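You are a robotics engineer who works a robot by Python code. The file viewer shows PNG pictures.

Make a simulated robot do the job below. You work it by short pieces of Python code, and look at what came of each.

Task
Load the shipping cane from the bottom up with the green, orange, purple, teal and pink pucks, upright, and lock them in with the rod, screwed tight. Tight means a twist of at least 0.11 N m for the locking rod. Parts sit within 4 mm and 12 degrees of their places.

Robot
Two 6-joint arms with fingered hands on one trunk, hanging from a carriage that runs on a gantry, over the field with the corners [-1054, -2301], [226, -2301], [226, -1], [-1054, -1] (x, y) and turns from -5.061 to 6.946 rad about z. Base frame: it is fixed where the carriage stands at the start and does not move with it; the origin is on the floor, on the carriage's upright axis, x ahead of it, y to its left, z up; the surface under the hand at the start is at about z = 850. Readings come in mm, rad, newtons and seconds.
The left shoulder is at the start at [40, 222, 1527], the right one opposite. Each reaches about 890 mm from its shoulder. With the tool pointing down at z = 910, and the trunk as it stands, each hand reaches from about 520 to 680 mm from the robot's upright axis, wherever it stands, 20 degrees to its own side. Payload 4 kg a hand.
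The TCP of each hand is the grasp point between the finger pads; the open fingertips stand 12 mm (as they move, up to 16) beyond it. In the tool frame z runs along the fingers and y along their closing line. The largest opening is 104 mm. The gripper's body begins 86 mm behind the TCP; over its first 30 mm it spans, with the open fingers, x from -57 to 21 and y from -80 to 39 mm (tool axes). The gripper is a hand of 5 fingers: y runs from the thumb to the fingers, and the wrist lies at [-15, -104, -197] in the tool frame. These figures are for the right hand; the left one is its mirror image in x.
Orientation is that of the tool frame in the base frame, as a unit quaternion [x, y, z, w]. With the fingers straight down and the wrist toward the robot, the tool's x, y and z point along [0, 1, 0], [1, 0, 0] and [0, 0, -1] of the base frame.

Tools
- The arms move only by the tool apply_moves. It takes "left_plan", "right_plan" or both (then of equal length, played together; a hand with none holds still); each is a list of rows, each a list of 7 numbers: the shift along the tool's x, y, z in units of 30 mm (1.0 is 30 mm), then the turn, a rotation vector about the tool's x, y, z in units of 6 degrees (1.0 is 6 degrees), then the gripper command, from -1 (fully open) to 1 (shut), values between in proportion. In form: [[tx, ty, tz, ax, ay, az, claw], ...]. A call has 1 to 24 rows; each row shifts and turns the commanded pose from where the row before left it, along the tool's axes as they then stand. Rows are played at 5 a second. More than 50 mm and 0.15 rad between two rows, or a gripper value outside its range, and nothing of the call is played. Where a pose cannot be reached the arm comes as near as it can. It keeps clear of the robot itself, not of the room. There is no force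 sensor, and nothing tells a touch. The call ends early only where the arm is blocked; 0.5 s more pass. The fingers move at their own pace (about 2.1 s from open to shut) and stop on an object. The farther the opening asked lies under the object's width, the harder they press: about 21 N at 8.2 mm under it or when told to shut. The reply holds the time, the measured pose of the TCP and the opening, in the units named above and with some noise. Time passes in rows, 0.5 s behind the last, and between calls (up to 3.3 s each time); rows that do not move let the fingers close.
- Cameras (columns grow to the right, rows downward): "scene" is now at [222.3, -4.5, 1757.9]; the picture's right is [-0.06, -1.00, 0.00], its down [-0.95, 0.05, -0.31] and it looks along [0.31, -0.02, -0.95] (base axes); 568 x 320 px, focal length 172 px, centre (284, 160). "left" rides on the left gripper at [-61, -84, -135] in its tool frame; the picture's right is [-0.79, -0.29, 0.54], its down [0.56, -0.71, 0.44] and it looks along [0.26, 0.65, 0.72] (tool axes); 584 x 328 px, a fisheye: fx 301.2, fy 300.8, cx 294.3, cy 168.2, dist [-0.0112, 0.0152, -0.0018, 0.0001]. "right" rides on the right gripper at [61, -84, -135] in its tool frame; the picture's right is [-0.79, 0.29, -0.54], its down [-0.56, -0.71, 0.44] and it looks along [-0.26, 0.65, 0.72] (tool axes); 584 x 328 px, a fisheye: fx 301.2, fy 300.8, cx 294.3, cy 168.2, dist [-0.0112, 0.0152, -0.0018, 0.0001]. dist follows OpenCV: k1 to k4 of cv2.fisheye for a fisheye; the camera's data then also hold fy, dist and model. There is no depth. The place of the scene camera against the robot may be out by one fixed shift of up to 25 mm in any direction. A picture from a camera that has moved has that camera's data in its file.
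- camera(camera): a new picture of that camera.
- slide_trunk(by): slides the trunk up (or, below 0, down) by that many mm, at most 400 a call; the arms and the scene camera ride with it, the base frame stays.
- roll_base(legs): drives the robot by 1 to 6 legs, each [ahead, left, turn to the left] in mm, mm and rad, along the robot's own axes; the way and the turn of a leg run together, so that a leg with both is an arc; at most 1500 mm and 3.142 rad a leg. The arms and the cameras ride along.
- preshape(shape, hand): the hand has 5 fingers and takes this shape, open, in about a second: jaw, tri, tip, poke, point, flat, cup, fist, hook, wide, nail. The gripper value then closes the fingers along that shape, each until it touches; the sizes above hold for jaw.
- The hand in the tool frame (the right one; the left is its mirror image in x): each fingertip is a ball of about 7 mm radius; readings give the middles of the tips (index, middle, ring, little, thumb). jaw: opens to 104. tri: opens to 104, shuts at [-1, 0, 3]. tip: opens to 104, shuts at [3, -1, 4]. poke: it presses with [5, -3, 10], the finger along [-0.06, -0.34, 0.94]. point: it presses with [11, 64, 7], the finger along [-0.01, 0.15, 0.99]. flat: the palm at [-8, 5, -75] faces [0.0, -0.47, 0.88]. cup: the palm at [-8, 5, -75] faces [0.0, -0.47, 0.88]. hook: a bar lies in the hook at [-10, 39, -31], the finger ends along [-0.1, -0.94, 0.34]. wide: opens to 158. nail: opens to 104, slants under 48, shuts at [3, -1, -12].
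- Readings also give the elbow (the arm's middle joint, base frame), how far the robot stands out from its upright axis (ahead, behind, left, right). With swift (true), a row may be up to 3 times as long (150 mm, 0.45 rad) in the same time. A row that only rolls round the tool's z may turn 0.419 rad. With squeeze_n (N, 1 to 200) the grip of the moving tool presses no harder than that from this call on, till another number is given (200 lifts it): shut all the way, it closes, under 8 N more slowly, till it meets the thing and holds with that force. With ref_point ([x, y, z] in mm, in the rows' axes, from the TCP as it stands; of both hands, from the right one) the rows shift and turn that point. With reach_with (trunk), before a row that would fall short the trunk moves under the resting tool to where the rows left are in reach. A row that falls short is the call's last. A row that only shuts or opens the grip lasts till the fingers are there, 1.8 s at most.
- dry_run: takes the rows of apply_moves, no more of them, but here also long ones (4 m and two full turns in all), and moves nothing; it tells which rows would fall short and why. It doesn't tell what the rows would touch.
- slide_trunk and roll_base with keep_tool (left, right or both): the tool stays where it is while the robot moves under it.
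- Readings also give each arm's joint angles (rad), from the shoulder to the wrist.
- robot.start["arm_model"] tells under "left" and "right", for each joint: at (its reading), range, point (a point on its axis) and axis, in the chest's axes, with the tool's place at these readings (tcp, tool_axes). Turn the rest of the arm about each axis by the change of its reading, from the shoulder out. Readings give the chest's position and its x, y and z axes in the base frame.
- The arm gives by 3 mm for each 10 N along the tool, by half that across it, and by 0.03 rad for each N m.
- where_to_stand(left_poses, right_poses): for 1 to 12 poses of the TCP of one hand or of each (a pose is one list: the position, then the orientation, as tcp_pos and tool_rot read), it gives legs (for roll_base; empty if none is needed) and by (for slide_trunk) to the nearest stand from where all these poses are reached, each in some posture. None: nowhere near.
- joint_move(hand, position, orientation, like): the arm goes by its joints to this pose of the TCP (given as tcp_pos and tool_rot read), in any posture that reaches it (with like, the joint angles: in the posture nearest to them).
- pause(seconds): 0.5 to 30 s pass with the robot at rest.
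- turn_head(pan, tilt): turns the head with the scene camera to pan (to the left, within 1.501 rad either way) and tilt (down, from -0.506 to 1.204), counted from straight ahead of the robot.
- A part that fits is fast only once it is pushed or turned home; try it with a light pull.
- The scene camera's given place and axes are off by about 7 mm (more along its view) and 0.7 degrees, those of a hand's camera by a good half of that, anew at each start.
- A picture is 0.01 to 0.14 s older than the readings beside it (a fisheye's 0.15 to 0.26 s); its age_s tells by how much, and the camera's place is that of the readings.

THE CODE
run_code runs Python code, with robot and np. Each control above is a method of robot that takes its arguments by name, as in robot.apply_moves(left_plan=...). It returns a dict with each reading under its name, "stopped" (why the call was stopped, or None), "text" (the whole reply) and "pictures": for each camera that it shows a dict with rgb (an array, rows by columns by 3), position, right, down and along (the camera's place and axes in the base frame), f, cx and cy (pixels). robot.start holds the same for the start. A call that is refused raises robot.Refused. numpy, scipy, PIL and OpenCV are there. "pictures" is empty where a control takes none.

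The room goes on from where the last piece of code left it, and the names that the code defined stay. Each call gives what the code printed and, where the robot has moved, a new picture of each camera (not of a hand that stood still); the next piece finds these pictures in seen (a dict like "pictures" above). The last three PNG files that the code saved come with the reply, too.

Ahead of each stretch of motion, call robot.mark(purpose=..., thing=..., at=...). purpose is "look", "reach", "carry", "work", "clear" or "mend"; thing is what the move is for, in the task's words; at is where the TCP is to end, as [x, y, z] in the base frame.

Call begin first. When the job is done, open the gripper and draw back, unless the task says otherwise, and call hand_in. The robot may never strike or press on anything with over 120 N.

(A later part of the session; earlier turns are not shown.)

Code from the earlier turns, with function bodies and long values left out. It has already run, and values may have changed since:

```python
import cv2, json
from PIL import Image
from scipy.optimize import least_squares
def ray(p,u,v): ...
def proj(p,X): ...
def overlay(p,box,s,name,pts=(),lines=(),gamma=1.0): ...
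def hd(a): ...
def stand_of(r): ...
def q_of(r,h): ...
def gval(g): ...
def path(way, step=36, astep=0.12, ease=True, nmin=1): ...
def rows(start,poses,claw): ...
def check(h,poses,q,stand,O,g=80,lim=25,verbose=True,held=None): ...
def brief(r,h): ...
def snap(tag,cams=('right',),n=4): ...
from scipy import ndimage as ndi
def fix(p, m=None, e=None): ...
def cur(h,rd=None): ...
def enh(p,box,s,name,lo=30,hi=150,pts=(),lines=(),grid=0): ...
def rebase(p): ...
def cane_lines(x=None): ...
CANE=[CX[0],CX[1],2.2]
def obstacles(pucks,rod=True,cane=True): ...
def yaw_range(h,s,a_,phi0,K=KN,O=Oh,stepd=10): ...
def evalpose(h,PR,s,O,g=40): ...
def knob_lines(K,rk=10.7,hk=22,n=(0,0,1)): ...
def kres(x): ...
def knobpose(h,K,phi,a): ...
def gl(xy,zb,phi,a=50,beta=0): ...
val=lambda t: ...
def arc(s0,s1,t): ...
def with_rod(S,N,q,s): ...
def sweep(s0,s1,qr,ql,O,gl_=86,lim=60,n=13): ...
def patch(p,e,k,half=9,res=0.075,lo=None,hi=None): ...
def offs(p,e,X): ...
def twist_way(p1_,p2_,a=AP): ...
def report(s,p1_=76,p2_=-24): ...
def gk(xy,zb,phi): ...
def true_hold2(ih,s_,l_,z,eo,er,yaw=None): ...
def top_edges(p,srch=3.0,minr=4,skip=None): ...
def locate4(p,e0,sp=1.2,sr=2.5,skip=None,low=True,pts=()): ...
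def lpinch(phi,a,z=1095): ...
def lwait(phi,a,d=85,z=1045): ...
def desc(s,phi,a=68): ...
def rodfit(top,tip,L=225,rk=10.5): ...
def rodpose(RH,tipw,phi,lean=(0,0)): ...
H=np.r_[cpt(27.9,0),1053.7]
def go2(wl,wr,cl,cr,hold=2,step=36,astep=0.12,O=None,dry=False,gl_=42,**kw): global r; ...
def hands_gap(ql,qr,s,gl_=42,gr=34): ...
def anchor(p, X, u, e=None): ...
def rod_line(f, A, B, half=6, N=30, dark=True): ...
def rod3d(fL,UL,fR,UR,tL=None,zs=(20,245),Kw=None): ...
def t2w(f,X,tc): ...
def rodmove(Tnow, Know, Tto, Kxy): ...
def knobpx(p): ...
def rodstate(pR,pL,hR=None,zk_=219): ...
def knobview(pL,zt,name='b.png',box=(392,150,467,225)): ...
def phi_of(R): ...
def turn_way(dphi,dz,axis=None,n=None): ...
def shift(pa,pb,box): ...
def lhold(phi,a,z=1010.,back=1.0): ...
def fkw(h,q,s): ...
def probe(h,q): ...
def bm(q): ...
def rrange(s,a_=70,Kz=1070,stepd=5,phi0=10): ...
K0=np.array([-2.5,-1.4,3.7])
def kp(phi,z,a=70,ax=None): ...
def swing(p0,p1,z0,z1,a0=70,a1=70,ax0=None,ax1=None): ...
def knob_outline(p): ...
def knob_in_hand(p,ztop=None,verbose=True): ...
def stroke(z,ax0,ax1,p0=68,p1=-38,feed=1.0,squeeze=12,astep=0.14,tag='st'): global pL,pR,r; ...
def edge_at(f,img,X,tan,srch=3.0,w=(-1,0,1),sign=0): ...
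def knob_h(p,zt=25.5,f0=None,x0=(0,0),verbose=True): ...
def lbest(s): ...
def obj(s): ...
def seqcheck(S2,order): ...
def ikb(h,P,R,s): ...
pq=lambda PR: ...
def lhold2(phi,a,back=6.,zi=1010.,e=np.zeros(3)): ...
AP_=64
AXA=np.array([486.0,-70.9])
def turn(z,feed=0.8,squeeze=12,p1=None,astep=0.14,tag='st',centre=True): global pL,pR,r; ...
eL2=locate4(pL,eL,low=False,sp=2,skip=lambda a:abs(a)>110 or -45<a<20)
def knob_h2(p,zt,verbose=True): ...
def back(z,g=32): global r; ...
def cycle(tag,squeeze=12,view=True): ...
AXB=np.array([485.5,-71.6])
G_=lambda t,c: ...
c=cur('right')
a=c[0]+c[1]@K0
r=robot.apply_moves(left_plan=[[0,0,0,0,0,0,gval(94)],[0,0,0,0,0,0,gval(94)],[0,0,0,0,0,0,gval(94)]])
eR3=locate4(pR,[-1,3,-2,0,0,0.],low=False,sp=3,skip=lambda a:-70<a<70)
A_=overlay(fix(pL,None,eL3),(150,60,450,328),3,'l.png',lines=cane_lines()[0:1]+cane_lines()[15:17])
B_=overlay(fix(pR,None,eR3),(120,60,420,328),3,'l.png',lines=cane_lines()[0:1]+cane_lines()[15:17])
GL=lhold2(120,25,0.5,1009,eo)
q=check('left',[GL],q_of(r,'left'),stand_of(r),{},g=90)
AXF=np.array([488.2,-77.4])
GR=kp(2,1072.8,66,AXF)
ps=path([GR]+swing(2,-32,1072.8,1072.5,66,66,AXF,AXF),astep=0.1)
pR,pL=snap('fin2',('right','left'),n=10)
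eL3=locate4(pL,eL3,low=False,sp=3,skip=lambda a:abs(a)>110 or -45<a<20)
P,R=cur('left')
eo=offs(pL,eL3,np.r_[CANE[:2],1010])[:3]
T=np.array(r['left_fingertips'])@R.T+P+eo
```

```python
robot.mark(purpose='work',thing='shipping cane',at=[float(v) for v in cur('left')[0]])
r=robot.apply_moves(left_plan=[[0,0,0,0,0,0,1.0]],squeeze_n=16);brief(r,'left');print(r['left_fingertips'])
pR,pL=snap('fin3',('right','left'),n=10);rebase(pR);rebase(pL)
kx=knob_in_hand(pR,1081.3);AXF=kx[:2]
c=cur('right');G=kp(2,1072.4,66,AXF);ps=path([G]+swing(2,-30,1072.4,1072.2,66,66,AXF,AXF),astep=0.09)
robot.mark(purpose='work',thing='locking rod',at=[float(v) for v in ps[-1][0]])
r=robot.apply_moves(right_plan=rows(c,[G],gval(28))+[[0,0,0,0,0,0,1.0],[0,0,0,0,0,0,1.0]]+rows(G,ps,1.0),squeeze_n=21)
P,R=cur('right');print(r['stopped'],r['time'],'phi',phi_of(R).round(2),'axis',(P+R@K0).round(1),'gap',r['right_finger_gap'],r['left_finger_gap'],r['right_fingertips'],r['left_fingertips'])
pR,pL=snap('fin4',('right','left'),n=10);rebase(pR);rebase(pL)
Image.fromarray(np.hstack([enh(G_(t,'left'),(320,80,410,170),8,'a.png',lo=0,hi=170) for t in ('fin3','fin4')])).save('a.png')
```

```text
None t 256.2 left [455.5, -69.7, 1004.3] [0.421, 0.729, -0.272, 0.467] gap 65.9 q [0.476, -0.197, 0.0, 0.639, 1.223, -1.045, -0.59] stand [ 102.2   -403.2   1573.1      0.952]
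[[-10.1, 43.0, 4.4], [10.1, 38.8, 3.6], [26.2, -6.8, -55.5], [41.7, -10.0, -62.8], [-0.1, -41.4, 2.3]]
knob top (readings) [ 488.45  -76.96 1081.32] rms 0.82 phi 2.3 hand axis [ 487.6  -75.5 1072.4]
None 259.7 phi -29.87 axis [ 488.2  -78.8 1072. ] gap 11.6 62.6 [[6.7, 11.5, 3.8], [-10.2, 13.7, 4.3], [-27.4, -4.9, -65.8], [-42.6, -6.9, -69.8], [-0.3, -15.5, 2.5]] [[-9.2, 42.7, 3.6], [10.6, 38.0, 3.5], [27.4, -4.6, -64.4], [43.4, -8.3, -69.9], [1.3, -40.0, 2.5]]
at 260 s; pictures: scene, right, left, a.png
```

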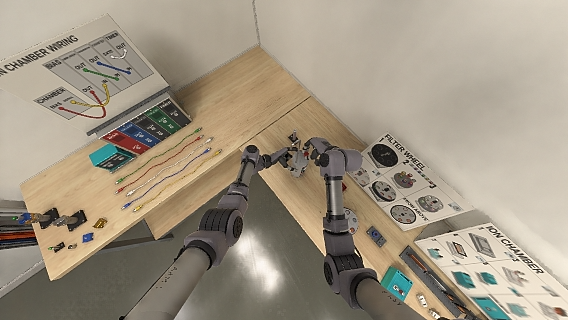

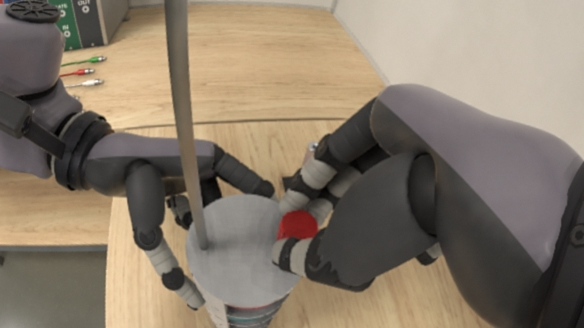

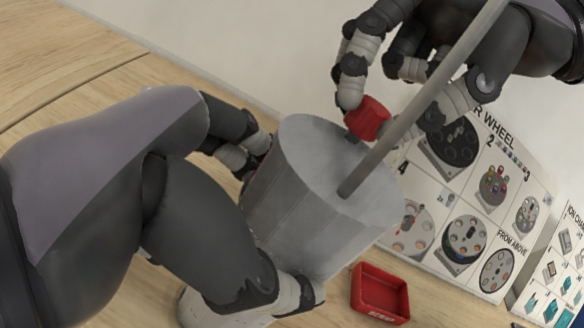

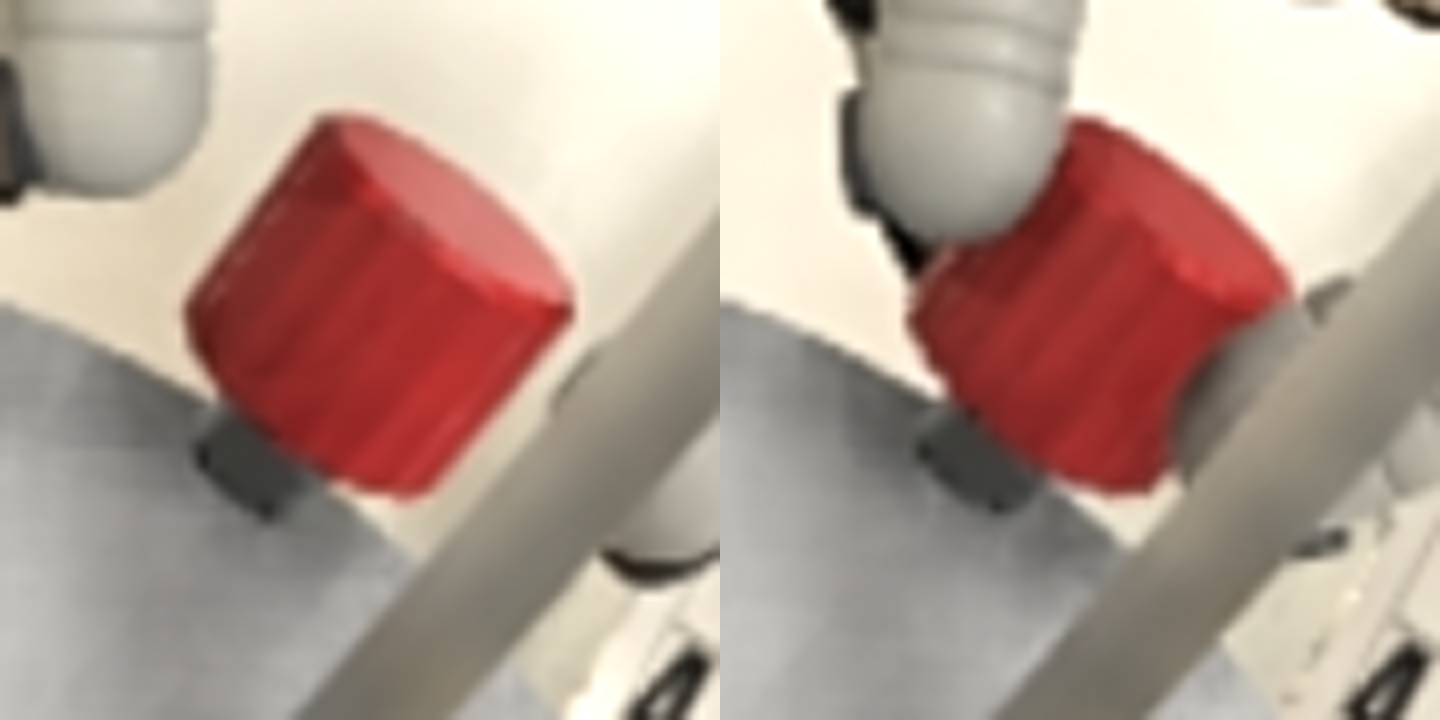

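```python
def fit_knob(p,e0,zt=25.0,verbose=True):
    # camera fitted to the plate; knob silhouette fitted for lateral place and height
    e=locate4(p,e0,low=False,sp=3,skip=lambda a:abs(a)>110 or -45<a<20);f=fix(p,None,e);g=p['rgbf'].astype(float);ch=g[...,0]-0.5*(g[...,1]+g[...,2])
    cam=f['position']-H;ha=np.degrees(np.arctan2(cam[1],cam[0]));lat=hd(ha+90);x=np.zeros(3)
    m=(ch>45);box=np.zeros_like(m);box[85:165,335:410]=True;ys,xs=np.nonzero(m&box);u=proj(f,H+[0,0,zt-8.5])[0];ul=proj(f,H+[0,0,zt-8.5]+lat)[0]-u
    x[0]=(np.array([xs.mean(),ys.mean()])-u)@ul/(ul@ul)
    for it in range(2):
        E=[];C=H+lat*x[0]
        for an in np.arange(-60,61,6.):
            X=C+[0,0,zt+x[1]]+hd(ha+180+an)*10.0;u,nn,a=edge_at(f,g[...,1],X,hd(ha+270+an),srch=2.5)
            if a>12: E.append((1,X-lat*x[0]-[0,0,x[1]],u,nn))
            X=C+[0,0,zt-16.6+x[2]]+hd(ha+an)*10.0;u,nn,a=edge_at(f,ch,X,hd(ha+90+an),srch=2.5)
            if a>12: E.append((2,X-lat*x[0]-[0,0,x[2]],u,nn))
        def res(x):
            X=np.array([e_[1]+lat*x[0]+[0,0,x[e_[0]]] for e_ in E]);return ((proj(f,X)-np.array([e_[2] for e_ in E]))*np.array([e_[3] for e_ in E])).sum(1)/0.2
        s=least_squares(res,x,loss='soft_l1');x=s.x
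    if verbose: print('  ',p['tag'],'lat',x[0].round(2),'top',round(zt+x[1],2),'bottom',round(zt-16.6+x[2],2),'mid',round(zt+(x[1]+x[2])/2,2),len(E),'rms',np.sqrt(np.mean(s.fun**2)).round(2))
    return f,H+lat*x[0],zt+x[1],ha
def unwrap(f,C,zt,ha):
    an=np.arange(-80,80.1,0.5);zz=np.arange(zt-1,zt-16,-0.15);A,Z_=np.meshgrid(an,zz)
    X=C+np.stack([10.1*np.cos(np.radians(ha+A)),10.1*np.sin(np.radians(ha+A)),Z_],-1);U=proj(f,X.reshape(-1,3)).reshape(*A.shape,2).astype(np.float32)
    return cv2.remap(f['rgbf'].astype(np.float32),U[...,0],U[...,1],cv2.INTER_CUBIC)
ims=[];FK={}
for t,e0 in (('st3',eL2),('st4',eL2),('st5',eL2+[-1,2,0,0,0,0]),('st6',[1,1,-1.4,0,0,0]),('fin0',[0.7,1.4,-1.4,0,0,0]),('fin1',[0.2,1,-1.4,0,0,0]),('fin2',eL3),('fin3',eL3),('fin4',eL3)):
    FK[t]=fit_knob(G_(t,'left'),np.array(e0,float));u=unwrap(*FK[t])[...,0];u=u-ndi.gaussian_filter1d(u,25,axis=1);ims.append((128+u*12).clip(0,255).astype(np.uint8));ims.append(np.zeros((4,u.shape[1]),np.uint8))
Image.fromarray(np.vstack(ims)).resize((963,936)).save('a.png')
```

```text
locate4 23 [ 2.52 -2.28 -1.43 -0.92  0.54  0.02] rms 0.39
   st3 lat 0.74 top 25.46 bottom 8.59 mid 25.33 39 rms 0.62
locate4 21 [ 1.25 -0.2  -1.28 -0.66  0.9   0.16] rms 0.4
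   st4 lat 1.48 top 25.45 bottom 8.31 mid 25.18 39 rms 0.58
locate4 17 [ 2.54 -0.45 -1.1  -0.41  0.75  0.04] rms 0.27
   st5 lat 1.59 top 25.27 bottom 8.21 mid 25.04 39 rms 0.83
locate4 20 [ 2.09 -0.02 -1.73  0.94  0.12 -0.05] rms 0.35
   st6 lat 2.16 top 25.27 bottom 7.8 mid 24.83 39 rms 0.82
locate4 21 [ 0.69  1.43 -1.39  0.3   0.3   0.  ] rms 0.34
   fin0 lat 2.74 top 25.12 bottom 8.16 mid 24.94 36 rms 0.78
locate4 23 [ 0.16  1.07 -1.42 -0.43  0.05  0.01] rms 0.33
   fin1 lat 2.91 top 25.15 bottom 8.1 mid 24.93 36 rms 0.54
locate4 22 [ 3.06  0.41 -2.23 -0.58  2.44  0.16] rms 0.56
   fin2 lat 2.21 top 24.82 bottom 8.27 mid 24.84 36 rms 0.92
locate4 22 [ 2.84  0.65 -2.02  0.01  2.66  0.17] rms 0.53
   fin3 lat 2.25 top 24.89 bottom 8.28 mid 24.88 37 rms 0.91
locate4 18 [ 0.78  0.27 -1.69  0.06  2.42  0.08] rms 0.52
   fin4 lat 2.94 top 24.92 bottom 8.23 mid 24.87 37 rms 0.88
at 260 s; pictures: a.png
```

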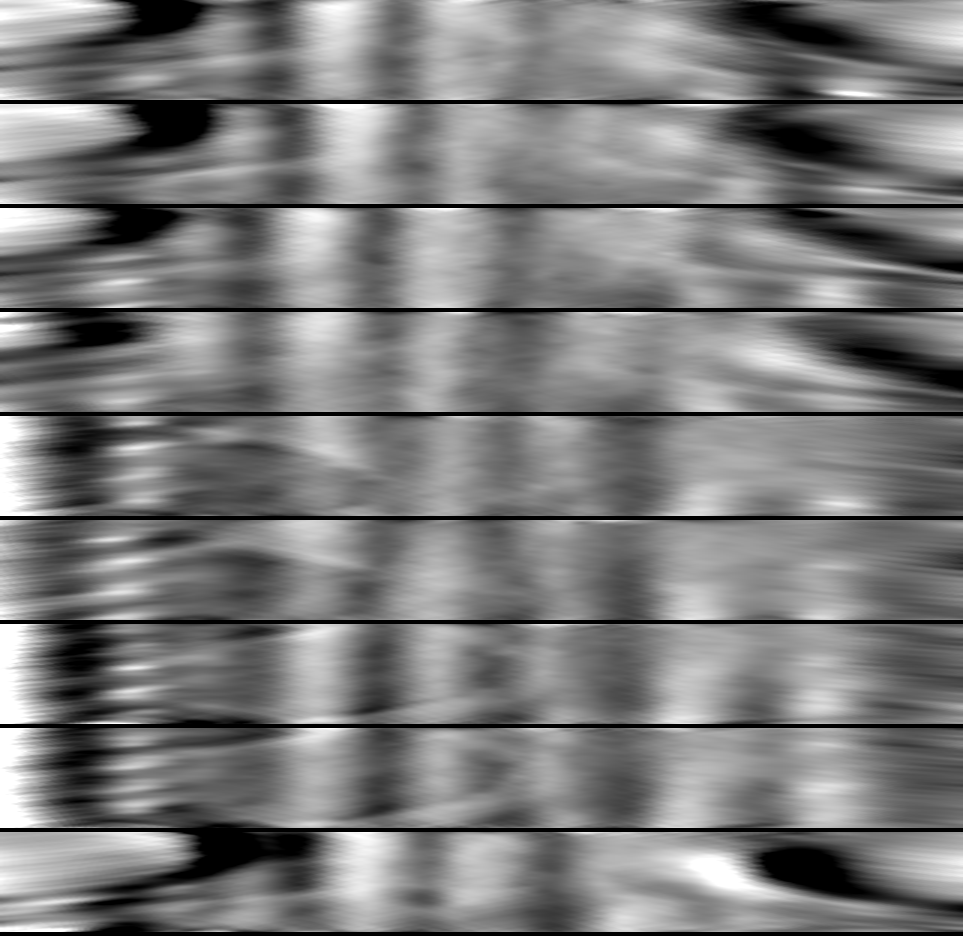

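```python
NOMR=ps[-1];AP_=65;PA,PB=66,-27
def flute(t,e0):
    FK[t]=fit_knob(G_(t,'left'),np.array(e0,float));u=unwrap(*FK[t])[20:85,:,0].mean(0);an=np.arange(-80,80.1,0.5);u=u-ndi.gaussian_filter1d(u,20);w=np.exp(-((an+10)/22)**2)
    c=(u*w*np.exp(1j*2*np.pi*(an+FK[t][3]-165)/20)).sum();return round(float(np.degrees(np.angle(c))/18),1),round(float(abs(c)/w.sum()),2)
print([flute(t,eL3) for t in ('fin3','fin4')])
def cycle2(tag,z,squeeze=15):
    global r,pR,pL,NOMR,AXA,AXB
    a=NOMR[0]+NOMR[1]@K0;p0=phi_of(NOMR[1]);pa=np.degrees(np.arcsin(-NOMR[1][2,2]))
    ps=path([NOMR]+swing(p0,PA,a[2],z,pa,AP_,a[:2],AXA),astep=0.145)
    r=robot.apply_moves(right_plan=[[0,0,0,0,0,0,gval(32)]]+rows(NOMR,ps,gval(32))+[[0,0,0,0,0,0,gval(32)]]);assert not r['stopped'] and 'short' not in r['text'],r['text'][-600:]
    p=rebase(snap(tag+'a',('right',),n=4));kx=knob_in_hand(p,z+8.8);P,R=p['tool'];ha=P+R@K0;d=np.r_[kx[:2]-ha[:2],z-ha[2]]
    G0=ps[-1];ctr=np.abs(d).max()>1.2;dd=d*0.8 if ctr else d*0
    AXA=AXA+dd[:2];z1=z+dd[2];G=kp(PA,z1,AP_,AXA);ps=path([G]+swing(PA,PB,z1-0.3,z1-0.5,AP_,AP_,AXA,AXA+DAB),astep=0.14)
    r=robot.apply_moves(right_plan=(rows(G0,[G],gval(30)) if ctr else [])+[[0,0,0,0,0,0,1.0]]+rows(G,ps,1.0)+[[0,0,0,0,0,0,1.0]],squeeze_n=squeeze);NOMR=ps[-1]
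    P,R=cur('right');print(r['stopped'],r['time'],'corr',dd.round(1),'phi',phi_of(R).round(1),'axis',(P+R@K0).round(1),'gap',r['right_finger_gap'],r['left_finger_gap'],'SHORT' if 'short' in r['text'] else '',r['right_fingertips'][:2],r['right_fingertips'][4],'left',r['left_tcp_pos'],r['left_fingertips'][:2],r['left_fingertips'][4])
    pR,pL=snap(tag,('right','left'),n=10);rebase(pR);rebase(pL);print('flute',flute(tag,eL3))
    Image.fromarray(np.hstack([enh(G_(t,'left'),(330,90,405,165),10,'a.png',lo=0,hi=170) for t in ('fin4',tag)])).save('a.png')
AXA=np.array([488.8,-75.6]);DAB=np.array([-0.5,-1.0])
ps_=path([NOMR]+swing(-30,PA,1072,1072.6,66,AP_,AXF,AXA),astep=0.145);print(robot.dry_run(right_plan=rows(NOMR,ps_,1.0))['text'].split('\n')[0])
cycle2('st7',1072.6)
```

```text
locate4 22 [ 2.84  0.65 -2.02  0.01  2.66  0.17] rms 0.53
   fin3 lat 2.25 top 24.89 bottom 8.28 mid 24.88 37 rms 0.91
locate4 18 [ 0.78  0.27 -1.69  0.06  2.42  0.08] rms 0.52
   fin4 lat 2.94 top 24.92 bottom 8.23 mid 24.87 37 rms 0.88
[(-7.7, 1.6), (-0.3, 1.91)]
every row is in reach
knob top (readings) [ 489.26  -76.67 1081.5 ] rms 0.7 phi 66.0 hand axis [ 488.1  -76.9 1072.8]
None 268.3 corr [ 0.  0. -0.] phi -27.1 axis [ 489.2  -77.6 1072.8] gap 13.2 62.4  [[6.1, 11.2, 3.0], [-10.6, 12.4, 4.0]] [-0.1, -18.2, 2.8] left [455.4, -69.8, 1004.4] [[-9.2, 42.7, 3.6], [10.6, 38.0, 3.5]] [0.2, -40.9, 3.1]
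locate4 20 [ 0.97  0.71 -1.23  0.44  2.24  0.12] rms 0.61
   st7 lat 3.56 top 24.76 bottom 8.19 mid 24.78 38 rms 0.64
flute (-7.9, 2.22)
at 268 s; pictures: scene, a.png
```

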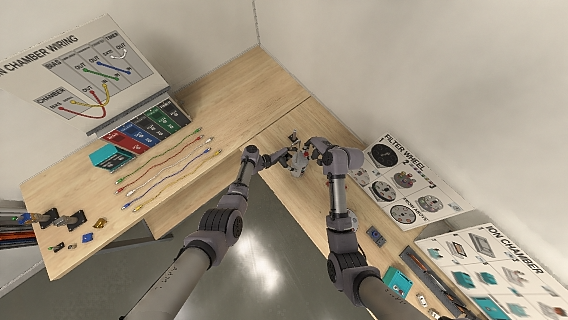

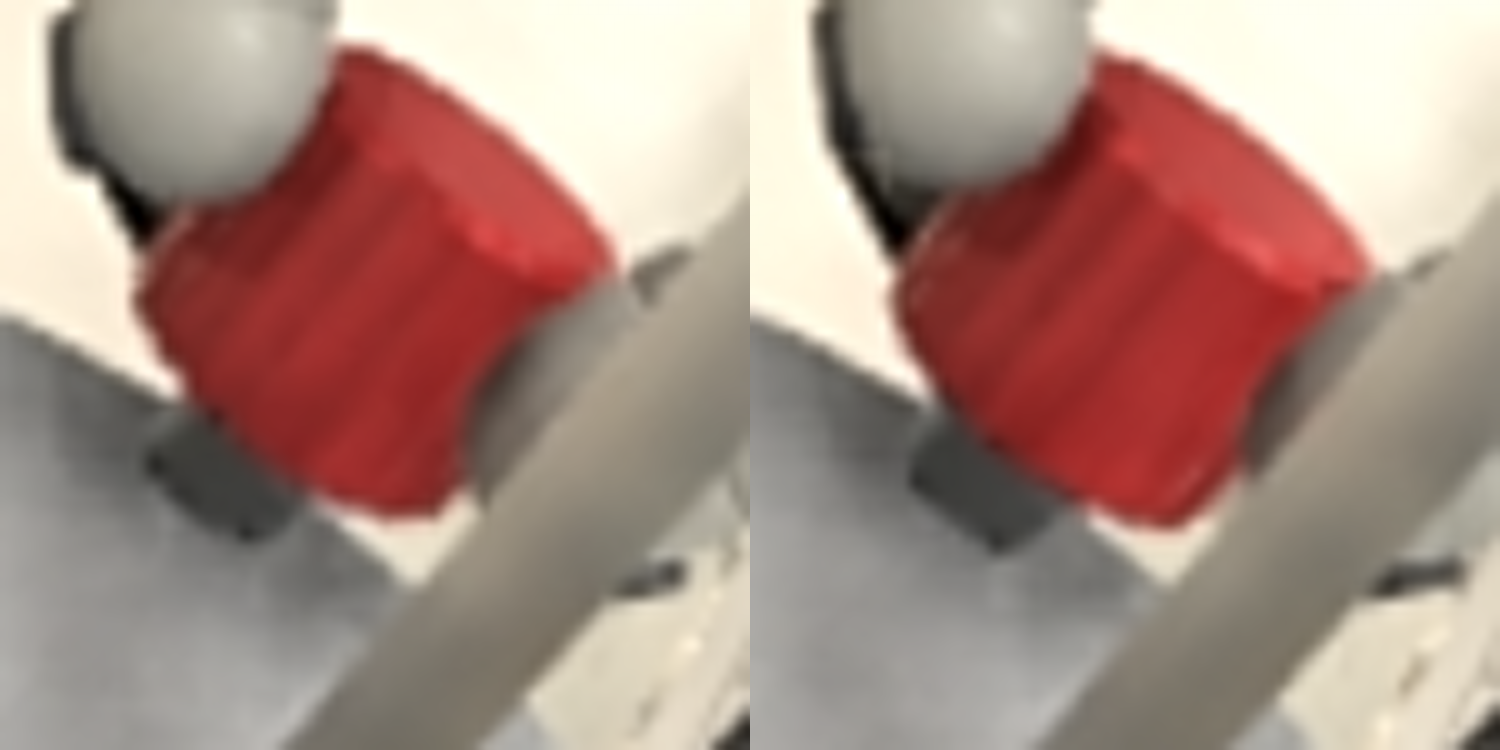

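```python
cycle2('st8',1072.4)
```

```text
knob top (readings) [ 488.61  -76.53 1081.29] rms 0.74 phi 66.1 hand axis [ 488.6  -76.6 1073.4]
None 276.3 corr [-0.  0. -0.] phi -27.0 axis [ 489.   -78.4 1072.7] gap 13.8 62.2  [[7.3, 12.4, 4.3], [-10.8, 12.3, 2.9]] [-0.9, -17.3, 3.1] left [455.5, -69.6, 1004.3] [[-9.2, 42.7, 3.6], [10.6, 38.0, 3.5]] [0.2, -40.9, 3.1]
locate4 21 [ 1.52  0.75 -1.43  0.66  2.42  0.14] rms 0.59
   st8 lat 3.47 top 24.53 bottom 7.88 mid 24.5 38 rms 0.62
flute (6.2, 1.61)
at 276 s; pictures: scene, a.png
```

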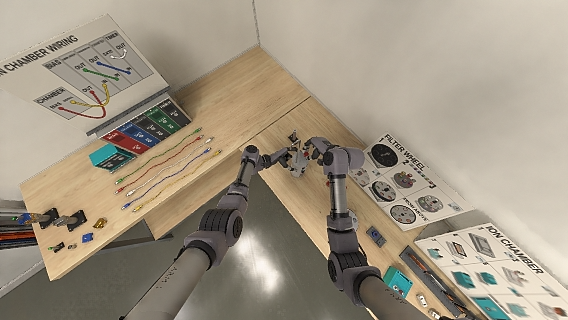

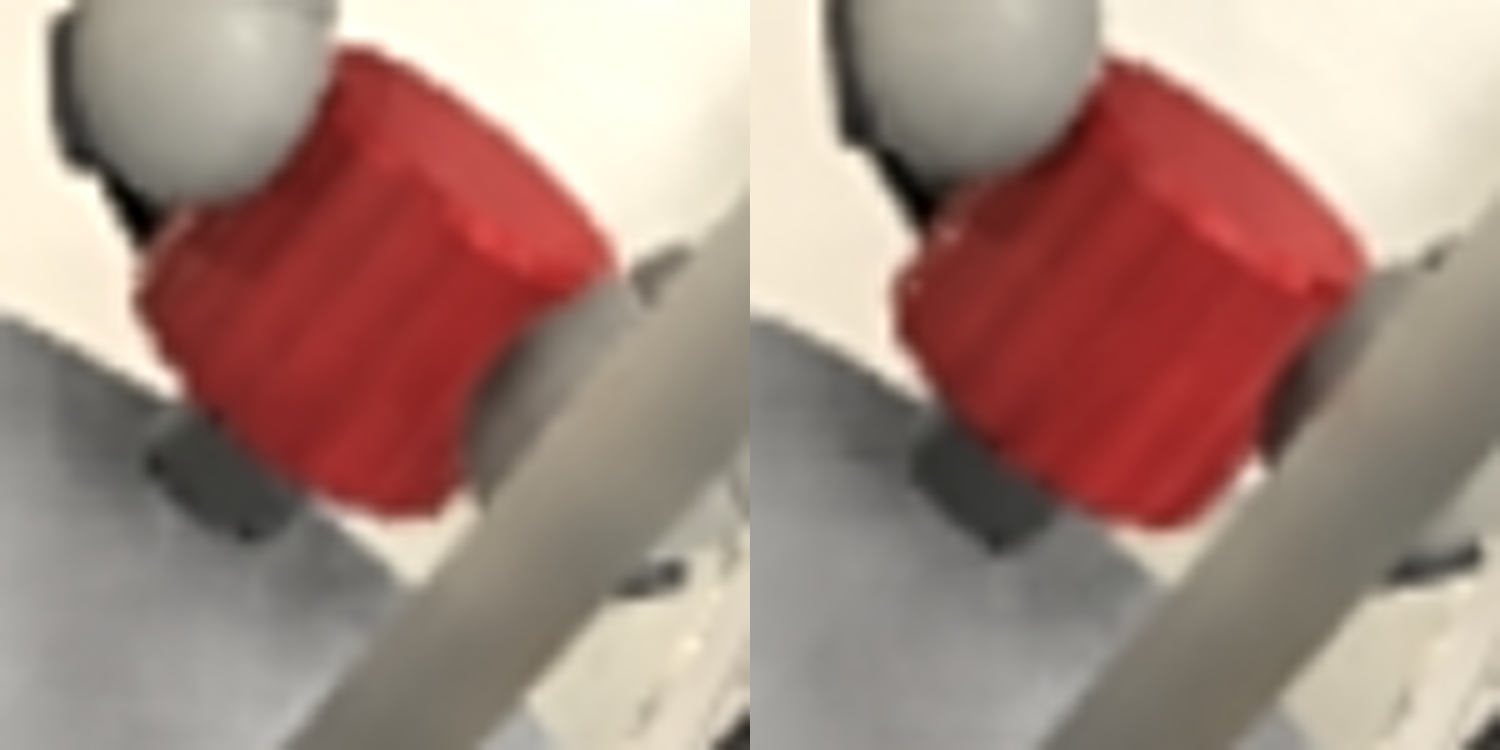

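```python
PB=-32
ps_=path([NOMR]+swing(-27,-33,1072,1071,AP_,AP_,AXA+DAB,AXA+DAB));print(robot.dry_run(right_plan=rows(NOMR,ps_,1.0))['text'].split('\n')[0])
PH_=[6.2];TOP=[24.5]
def run_until(tags,z0):
    for i,t in enumerate(tags):
        cycle2(t,z0-0.2*i);u=unwrap(*FK[t])
        ph=flute(t,eL3)[0];d=(PH_[-1]-ph)%20;PH_.append(ph);TOP.append(FK[t][2]);print('>>',t,'flute advance',round(d,1),'top',np.round(TOP,2))
        if not(7<d<16.5): break
run_until(['st9','st10'],1071.3)
```

```text
every row is in reach
knob top (readings) [ 488.51  -76.96 1080.22] rms 0.9 phi 66.1 hand axis [ 488.6  -76.8 1070.6]
None 284.8 corr [-0. -0.  0.] phi -32.0 axis [ 489.1  -79.1 1070.9] gap 12.3 62.1  [[6.8, 12.1, 4.0], [-9.4, 12.3, 4.4]] [-0.3, -16.4, 2.5] left [455.3, -69.3, 1004.3] [[-9.2, 42.7, 3.6], [10.6, 38.0, 3.5]] [0.2, -40.9, 3.1]
locate4 20 [-0.01  1.19 -1.21 -0.49  2.07  0.13] rms 0.43
   st9 lat 3.21 top 24.38 bottom 7.43 mid 24.21 38 rms 0.68
flute (-9.5, 2.06)
locate4 20 [-0.01  1.19 -1.21 -0.49  2.07  0.13] rms 0.43
   st9 lat 3.21 top 24.38 bottom 7.43 mid 24.21 38 rms 0.68
>> st9 flute advance 15.7 top [24.5  24.38]
knob top (readings) [ 486.95  -77.09 1080.13] rms 1.16 phi 66.1 hand axis [ 487.7  -76.5 1071.9]
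None 293.8 corr [-0. -0. -0.] phi -32.1 axis [ 490.3  -78.5 1071.5] gap 13.3 61.9  [[5.6, 10.7, 4.4], [-10.7, 9.8, 4.4]] [-0.8, -19.2, 3.1] left [455.3, -69.5, 1004.4] [[-9.2, 42.7, 3.6], [10.0, 36.6, 4.5]] [0.2, -40.9, 3.1]
locate4 22 [ 1.17  0.96 -1.58  0.68  2.79  0.15] rms 0.65
   st10 lat 3.72 top 24.22 bottom 7.52 mid 24.17 40 rms 0.65
flute (-1.6, 1.34)
locate4 22 [ 1.17  0.96 -1.58  0.68  2.79  0.15] rms 0.65
   st10 lat 3.72 top 24.22 bottom 7.52 mid 24.17 40 rms 0.65
>> st10 flute advance 12.1 top [24.5  24.38 24.22]
at 294 s; pictures: scene, right, a.png
```

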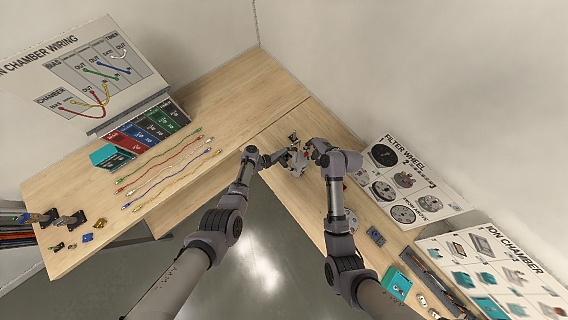

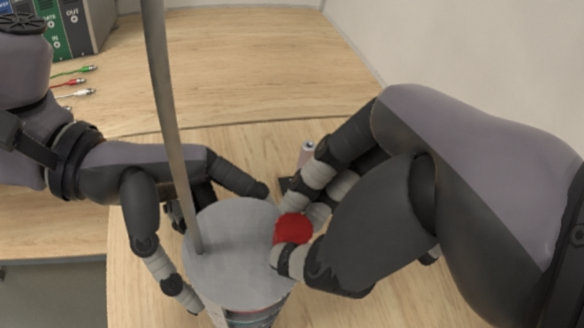

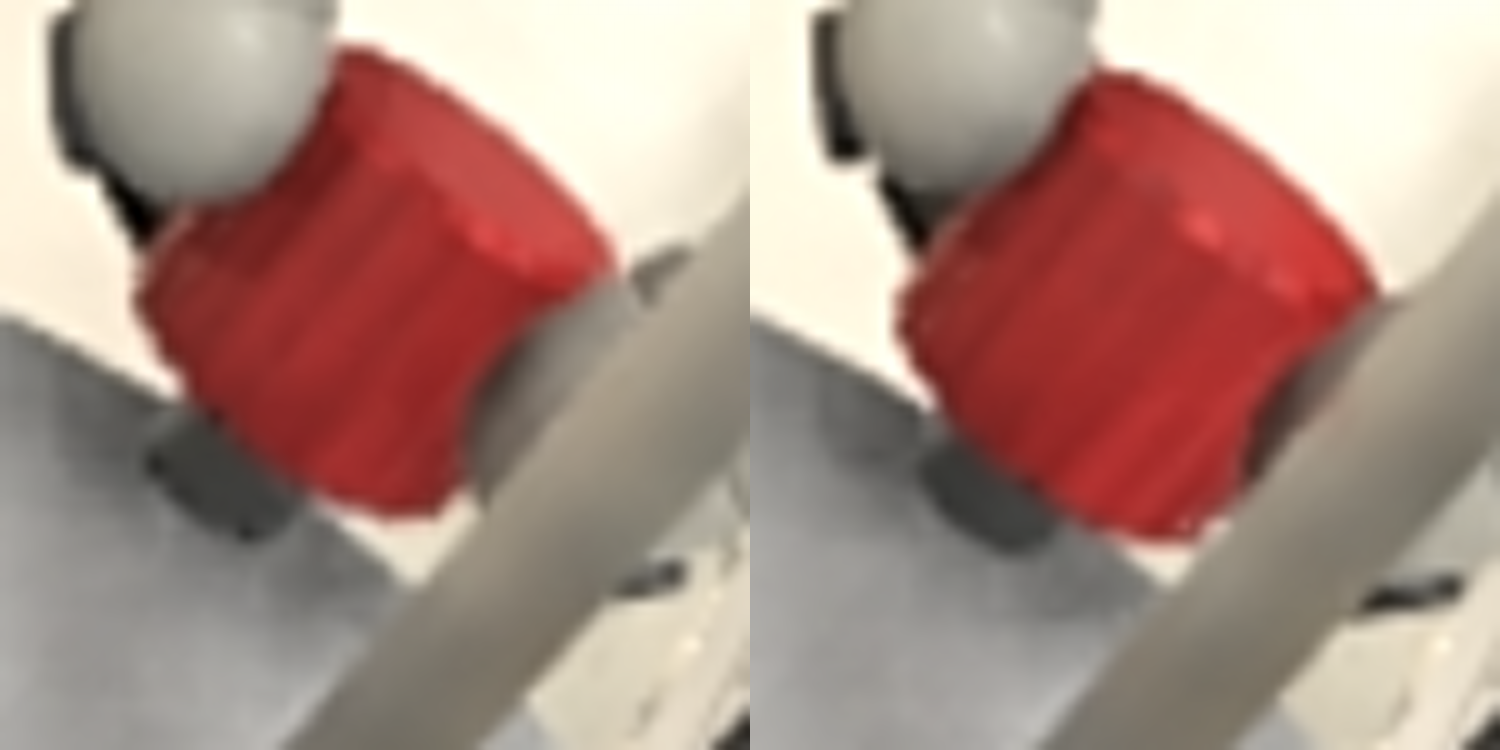

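```python
def run_until(tags,z0):
    for i,t in enumerate(tags):
        cycle2(t,z0-0.2*i);ph=FLU[t];d=(PH_[-1]-ph)%20;PH_.append(ph);TOP.append(FK[t][2]);print('>>',t,'flute advance',round(d,1),'top',np.round(TOP,2))
        if not(8<d<17.5) or TOP[-2]-TOP[-1]<0.05: break
FLU={};_fl=flute
def flute(t,e0):
    v=_fl(t,e0);FLU[t]=v[0];return v
AXA=AXA+[-0.6,0.2]
run_until(['st11','st12'],1070.7)
```

```text
knob top (readings) [ 487.94  -77.75 1079.66] rms 0.84 phi 66.2 hand axis [ 487.8  -76.  1070.3]
None 302.8 corr [ 0.1 -1.4  0.3] phi -32.1 axis [ 488.5  -78.9 1069.9] gap 14.0 62.0  [[5.3, 11.0, 3.6], [-10.8, 12.7, 5.0]] [0.0, -17.2, 3.3] left [455.5, -69.8, 1004.4] [[-9.2, 42.7, 3.6], [9.6, 37.7, 4.1]] [0.2, -40.9, 3.1]
locate4 19 [ 2.03  1.52 -1.61  0.73  2.61  0.22] rms 0.69
   st11 lat 4.0 top 24.06 bottom 7.59 mid 24.13 39 rms 0.64
flute (5.8, 1.95)
>> st11 flute advance 12.6 top [24.5  24.38 24.22 24.06]
knob top (readings) [ 488.83  -78.31 1079.45] rms 0.97 phi 66.1 hand axis [ 487.   -78.  1070.3]
None 311.8 corr [ 1.4 -0.3  0.2] phi -32.0 axis [ 490.2  -81.6 1071.3] gap 13.4 61.7  [[6.9, 13.1, 3.7], [-9.3, 11.7, 3.5]] [-1.7, -16.2, 2.5] left [453.8, -68.8, 1003.2] [[-9.2, 42.7, 3.6], [10.2, 36.9, 3.9]] [0.2, -40.9, 3.1]
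locate4 18 [-0.13  0.79 -1.26  0.23  2.25  0.09] rms 0.39
   st12 lat 4.23 top 24.09 bottom 7.01 mid 23.85 39 rms 0.42
flute (-0.2, 1.27)
>> st12 flute advance 6.0 top [24.5  24.38 24.22 24.06 24.09]
at 312 s; pictures: scene, a.png
```

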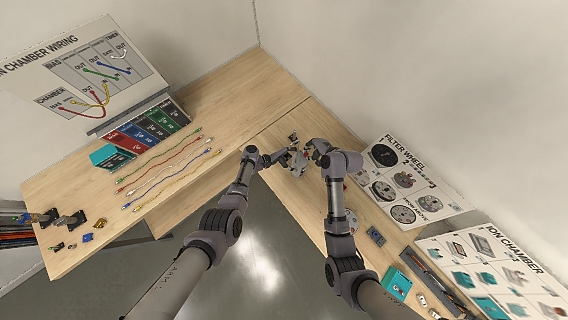

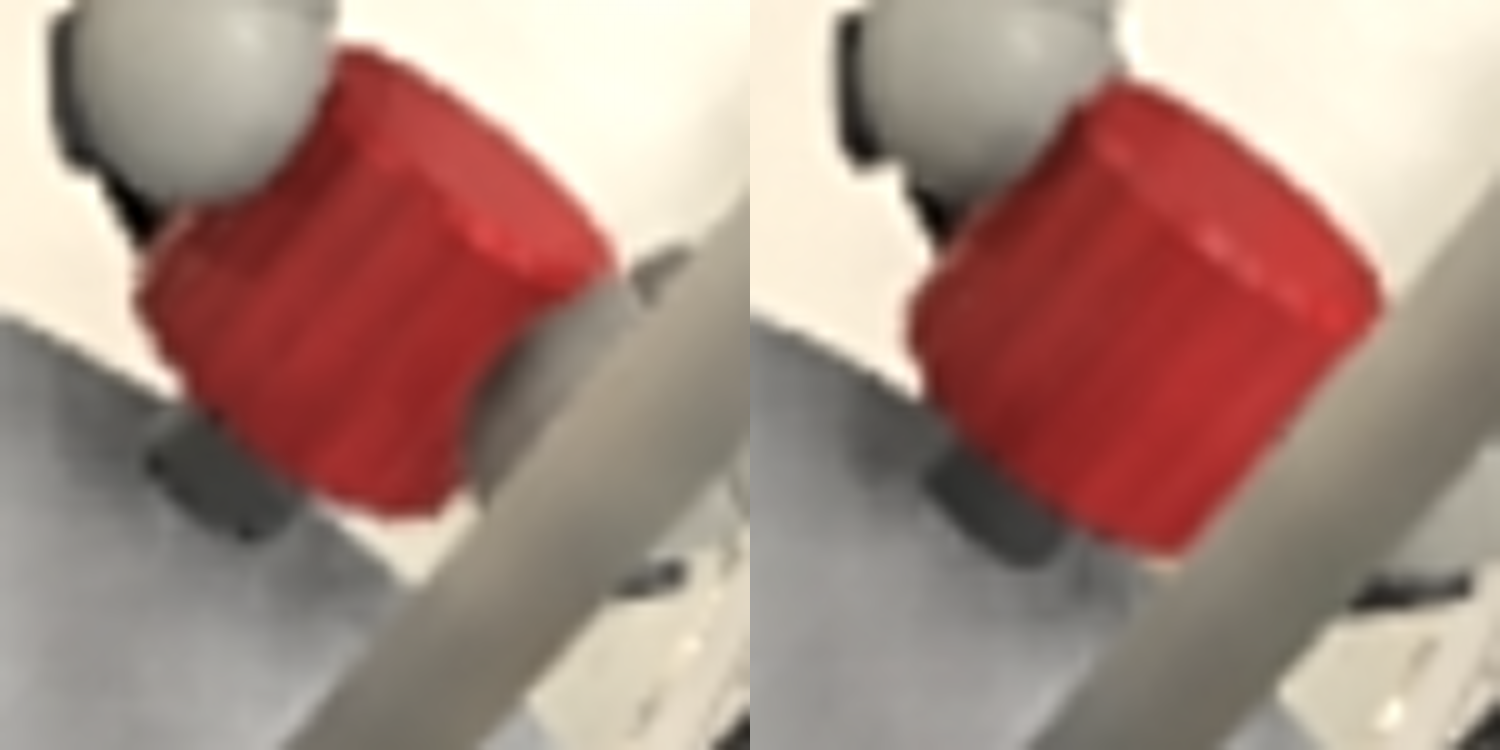

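```python
r=robot.apply_moves(right_plan=[[0,0,0,0,0,0,gval(32)],[0,0,0,0,0,0,gval(32)]]);brief(r,'right');brief(r,'left')
pR,pL=snap('rel12',('right','left'),n=10);rebase(pR);rebase(pL);print(flute('rel12',eL3))
def camrot(pa,pb,boxes,depthpts=None):
    # small rotation between two pictures from far background patches
    A=[];b=[]
    for bx in boxes:
        try: d,cc=shift(pa,pb,bx)
        except Exception: continue
        u=np.array([(bx[0]+bx[2])/2,(bx[1]+bx[3])/2]);r0=ray(pa,*u);r1=ray(pa,*(u+d));print('   ',bx,d,cc)
        if cc>0.9:
            A.append(np.array([[0,-r0[2],r0[1]],[r0[2],0,-r0[0]],[-r0[1],r0[0],0]]));b.append(r1-r0)
    w=np.linalg.lstsq(np.vstack(A),np.concatenate(b),rcond=None)[0];return (w*1000).round(1)
BR=[(5,5,95,70),(45,60,105,110),(290,2,350,40),(340,30,395,85),(5,235,100,275),(420,290,500,326)]
BL=[(60,20,170,80),(430,150,480,200),(480,200,560,290),(350,262,415,320),(5,60,80,130)]
print('right',camrot(G_('st12','right'),pR,BR));print('left',camrot(G_('st12','left'),pL,BL))
Image.fromarray(np.hstack([enh(G_(t,'left'),(330,90,405,165),10,'a.png',lo=0,hi=170) for t in ('st12','rel12')])).save('a.png')
Image.fromarray(np.vstack([G_('st12','right')['rgb'],pR['rgb']])).resize((1168,1312),Image.BICUBIC).save('b.png')
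```

```text
None t 313.7 right [489.2, -78.8, 1075.0] [0.269, 0.938, 0.061, -0.209] gap 31.1 q [0.024, -0.161, 0.0, 1.773, 0.276, -1.166, 0.016] stand [ 102.2   -403.1   1573.1      0.952]
None t 313.7 left [455.2, -70.4, 1002.9] [0.421, 0.729, -0.272, 0.466] gap 61.7 q [0.478, -0.195, 0.0, 0.637, 1.222, -1.045, -0.59] stand [ 102.2   -403.1   1573.1      0.952]
locate4 21 [-0.66  1.7  -0.82  0.36  2.2   0.16] rms 0.43
   rel12 lat 4.18 top 23.91 bottom 7.06 mid 23.79 40 rms 0.68
(-0.9, 1.05)
    (5, 5, 95, 70) [-0.36  0.98] 0.98
    (45, 60, 105, 110) [-0.26  0.85] 0.986
    (290, 2, 350, 40) [-0.1  -0.01] 0.978
    (340, 30, 395, 85) [0.73 1.67] 0.803
    (5, 235, 100, 275) [0.29 0.94] 0.995
    (420, 290, 500, 326) [0.95 0.88] 0.999
right [ 2.4  1.2 -0.9]
    (60, 20, 170, 80) [0.5  0.17] 0.826
    (430, 150, 480, 200) [0.64 0.78] 0.999
    (480, 200, 560, 290) [0.6 0.9] 0.996
    (350, 262, 415, 320) [0.18 0.73] 0.994
    (5, 60, 80, 130) [0.15 0.06] 0.972
left [-0.1 -0.8  2.7]
at 314 s; pictures: scene, right, a.png, b.png
```

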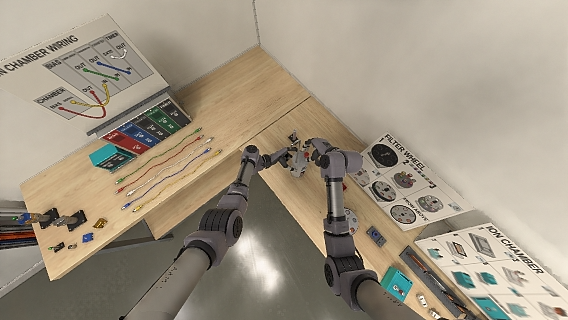

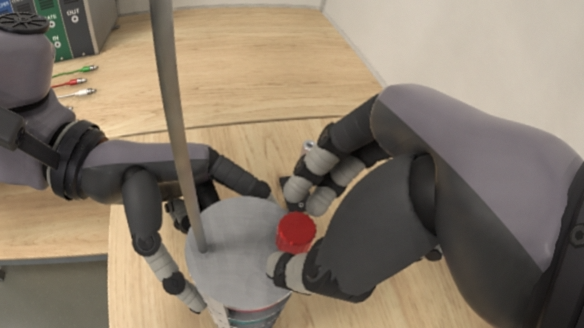

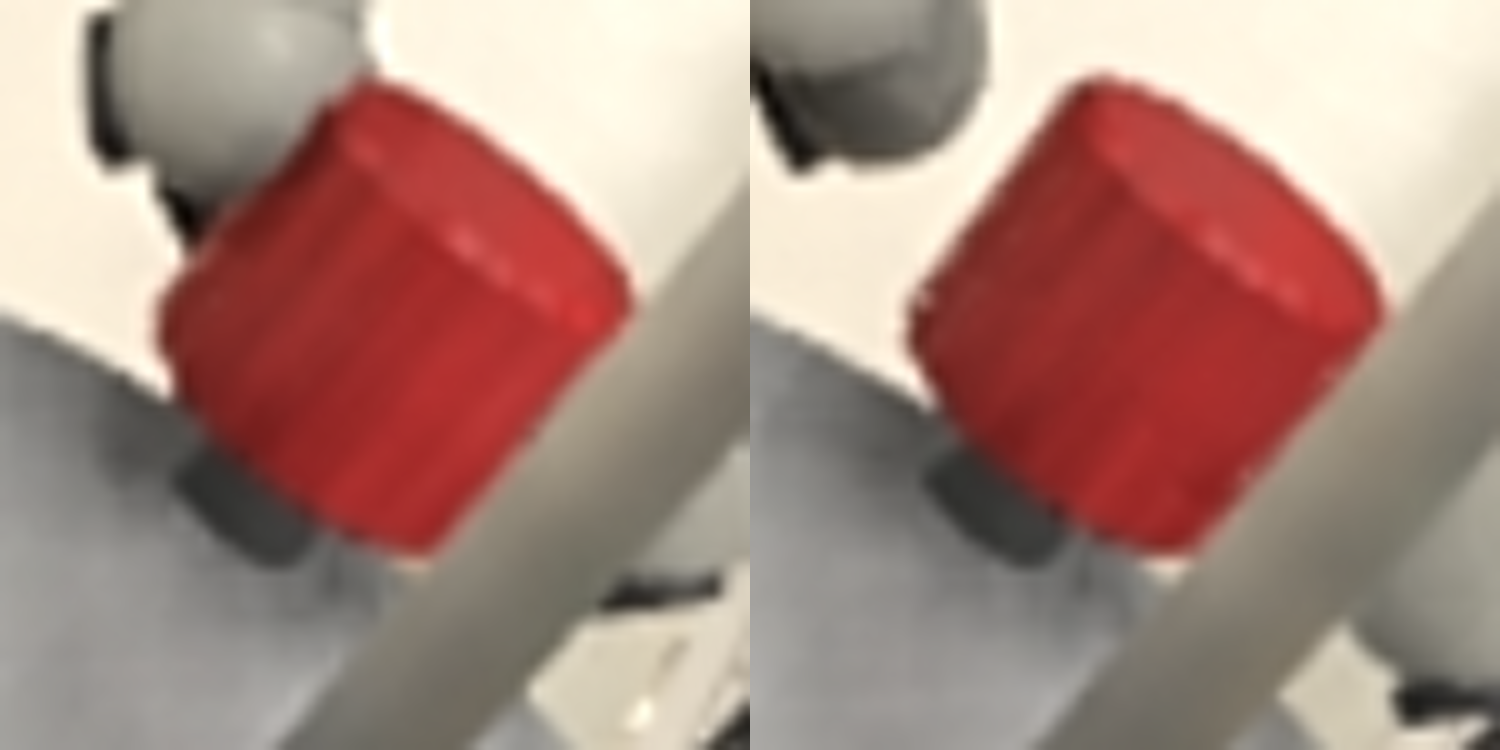

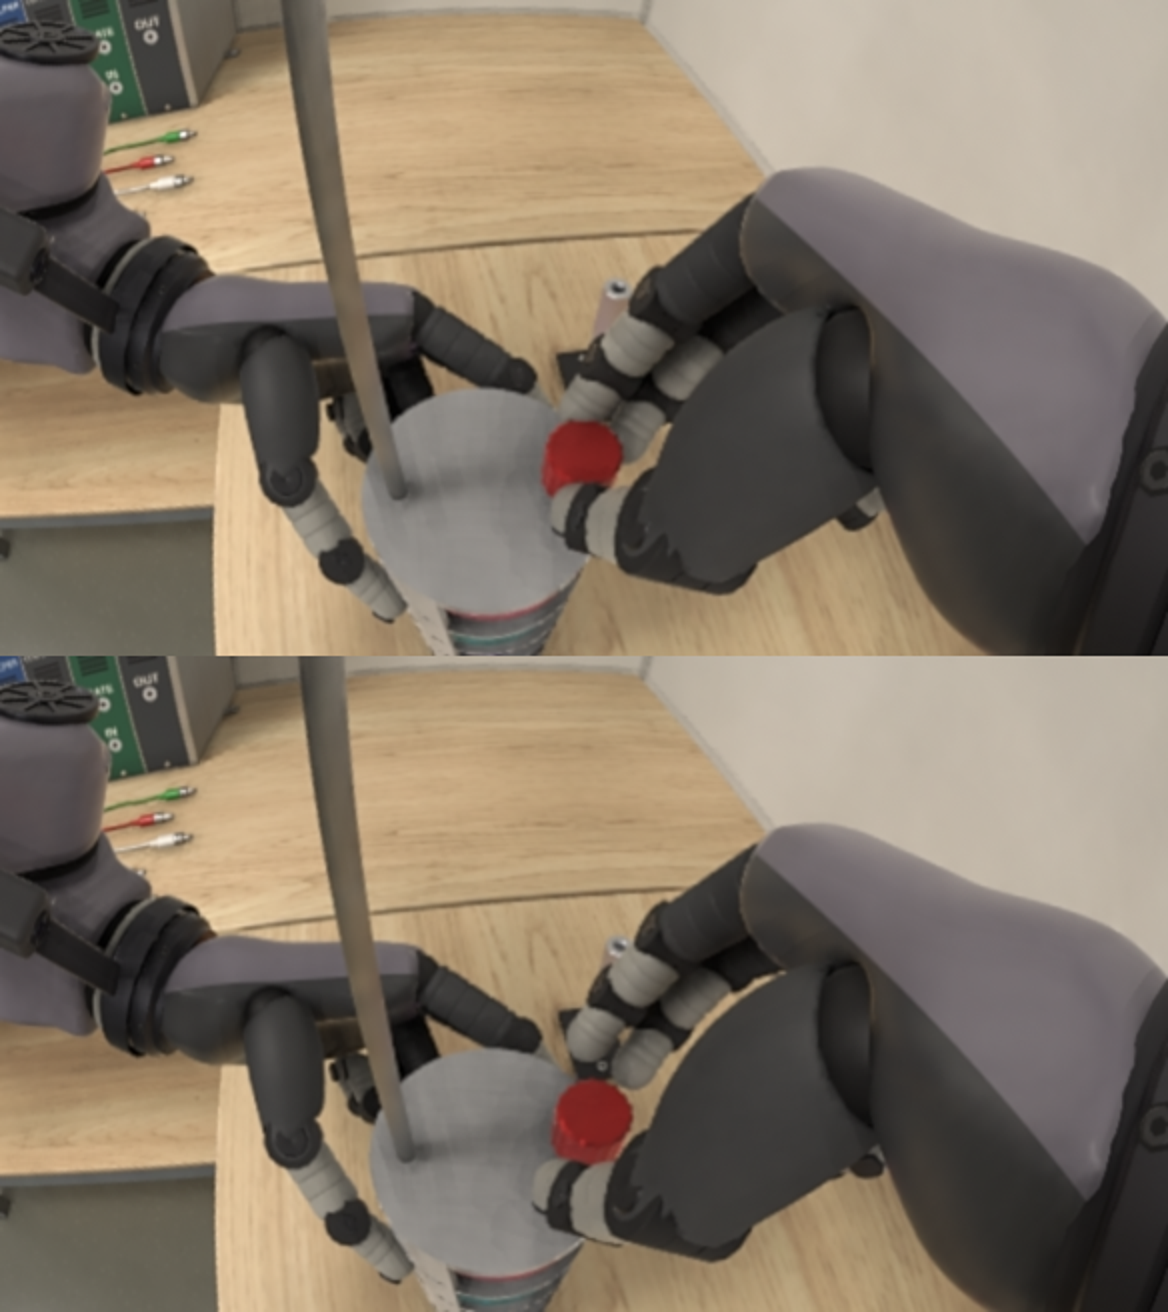

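```python
PH_[-1]=-0.9;TOP[-1]=23.91
run_until(['st13'],1070.2)
print('right',camrot(G_('rel12','left'),pL,BL),'handle',shift(G_('rel12','left'),pL,(328,170,375,210)))
```

```text
knob top (readings) [ 488.67  -78.11 1079.21] rms 1.23 phi 66.1 hand axis [ 489.1  -77.8 1070.3]
None 321.5 corr [-0. -0. -0.] phi -32.3 axis [ 493.7  -81.5 1070.7] gap 7.6 61.4  [[6.5, 10.1, 4.5], [-10.4, -0.2, -0.2]] [0.7, -11.1, 1.1] left [451.2, -66.3, 1002.8] [[-8.7, 39.8, 3.9], [9.7, 37.2, 4.0]] [0.1, -42.3, 3.5]
locate4 21 [ 3.19 -0.67 -2.3   0.23  1.29  0.07] rms 0.58
   st13 lat 3.58 top 24.82 bottom 6.18 mid 23.8 42 rms 1.21
flute (-4.9, 1.33)
>> st13 flute advance 4.0 top [24.5  24.38 24.22 24.06 23.91 24.82]
    (60, 20, 170, 80) [ 2.66 -0.7 ] 0.996
    (430, 150, 480, 200) [ 1.35 -1.65] 0.987
    (480, 200, 560, 290) [ 0.82 -1.84] 0.995
    (350, 262, 415, 320) [ 2.39 -2.39] 0.938
    (5, 60, 80, 130) [ 3.56 -0.76] 0.995
right [3.8 8.9 1.8] handle (array([0.18, 7.  ], dtype=float32), 0.982)
at 322 s; pictures: scene, right, left, a.png
```

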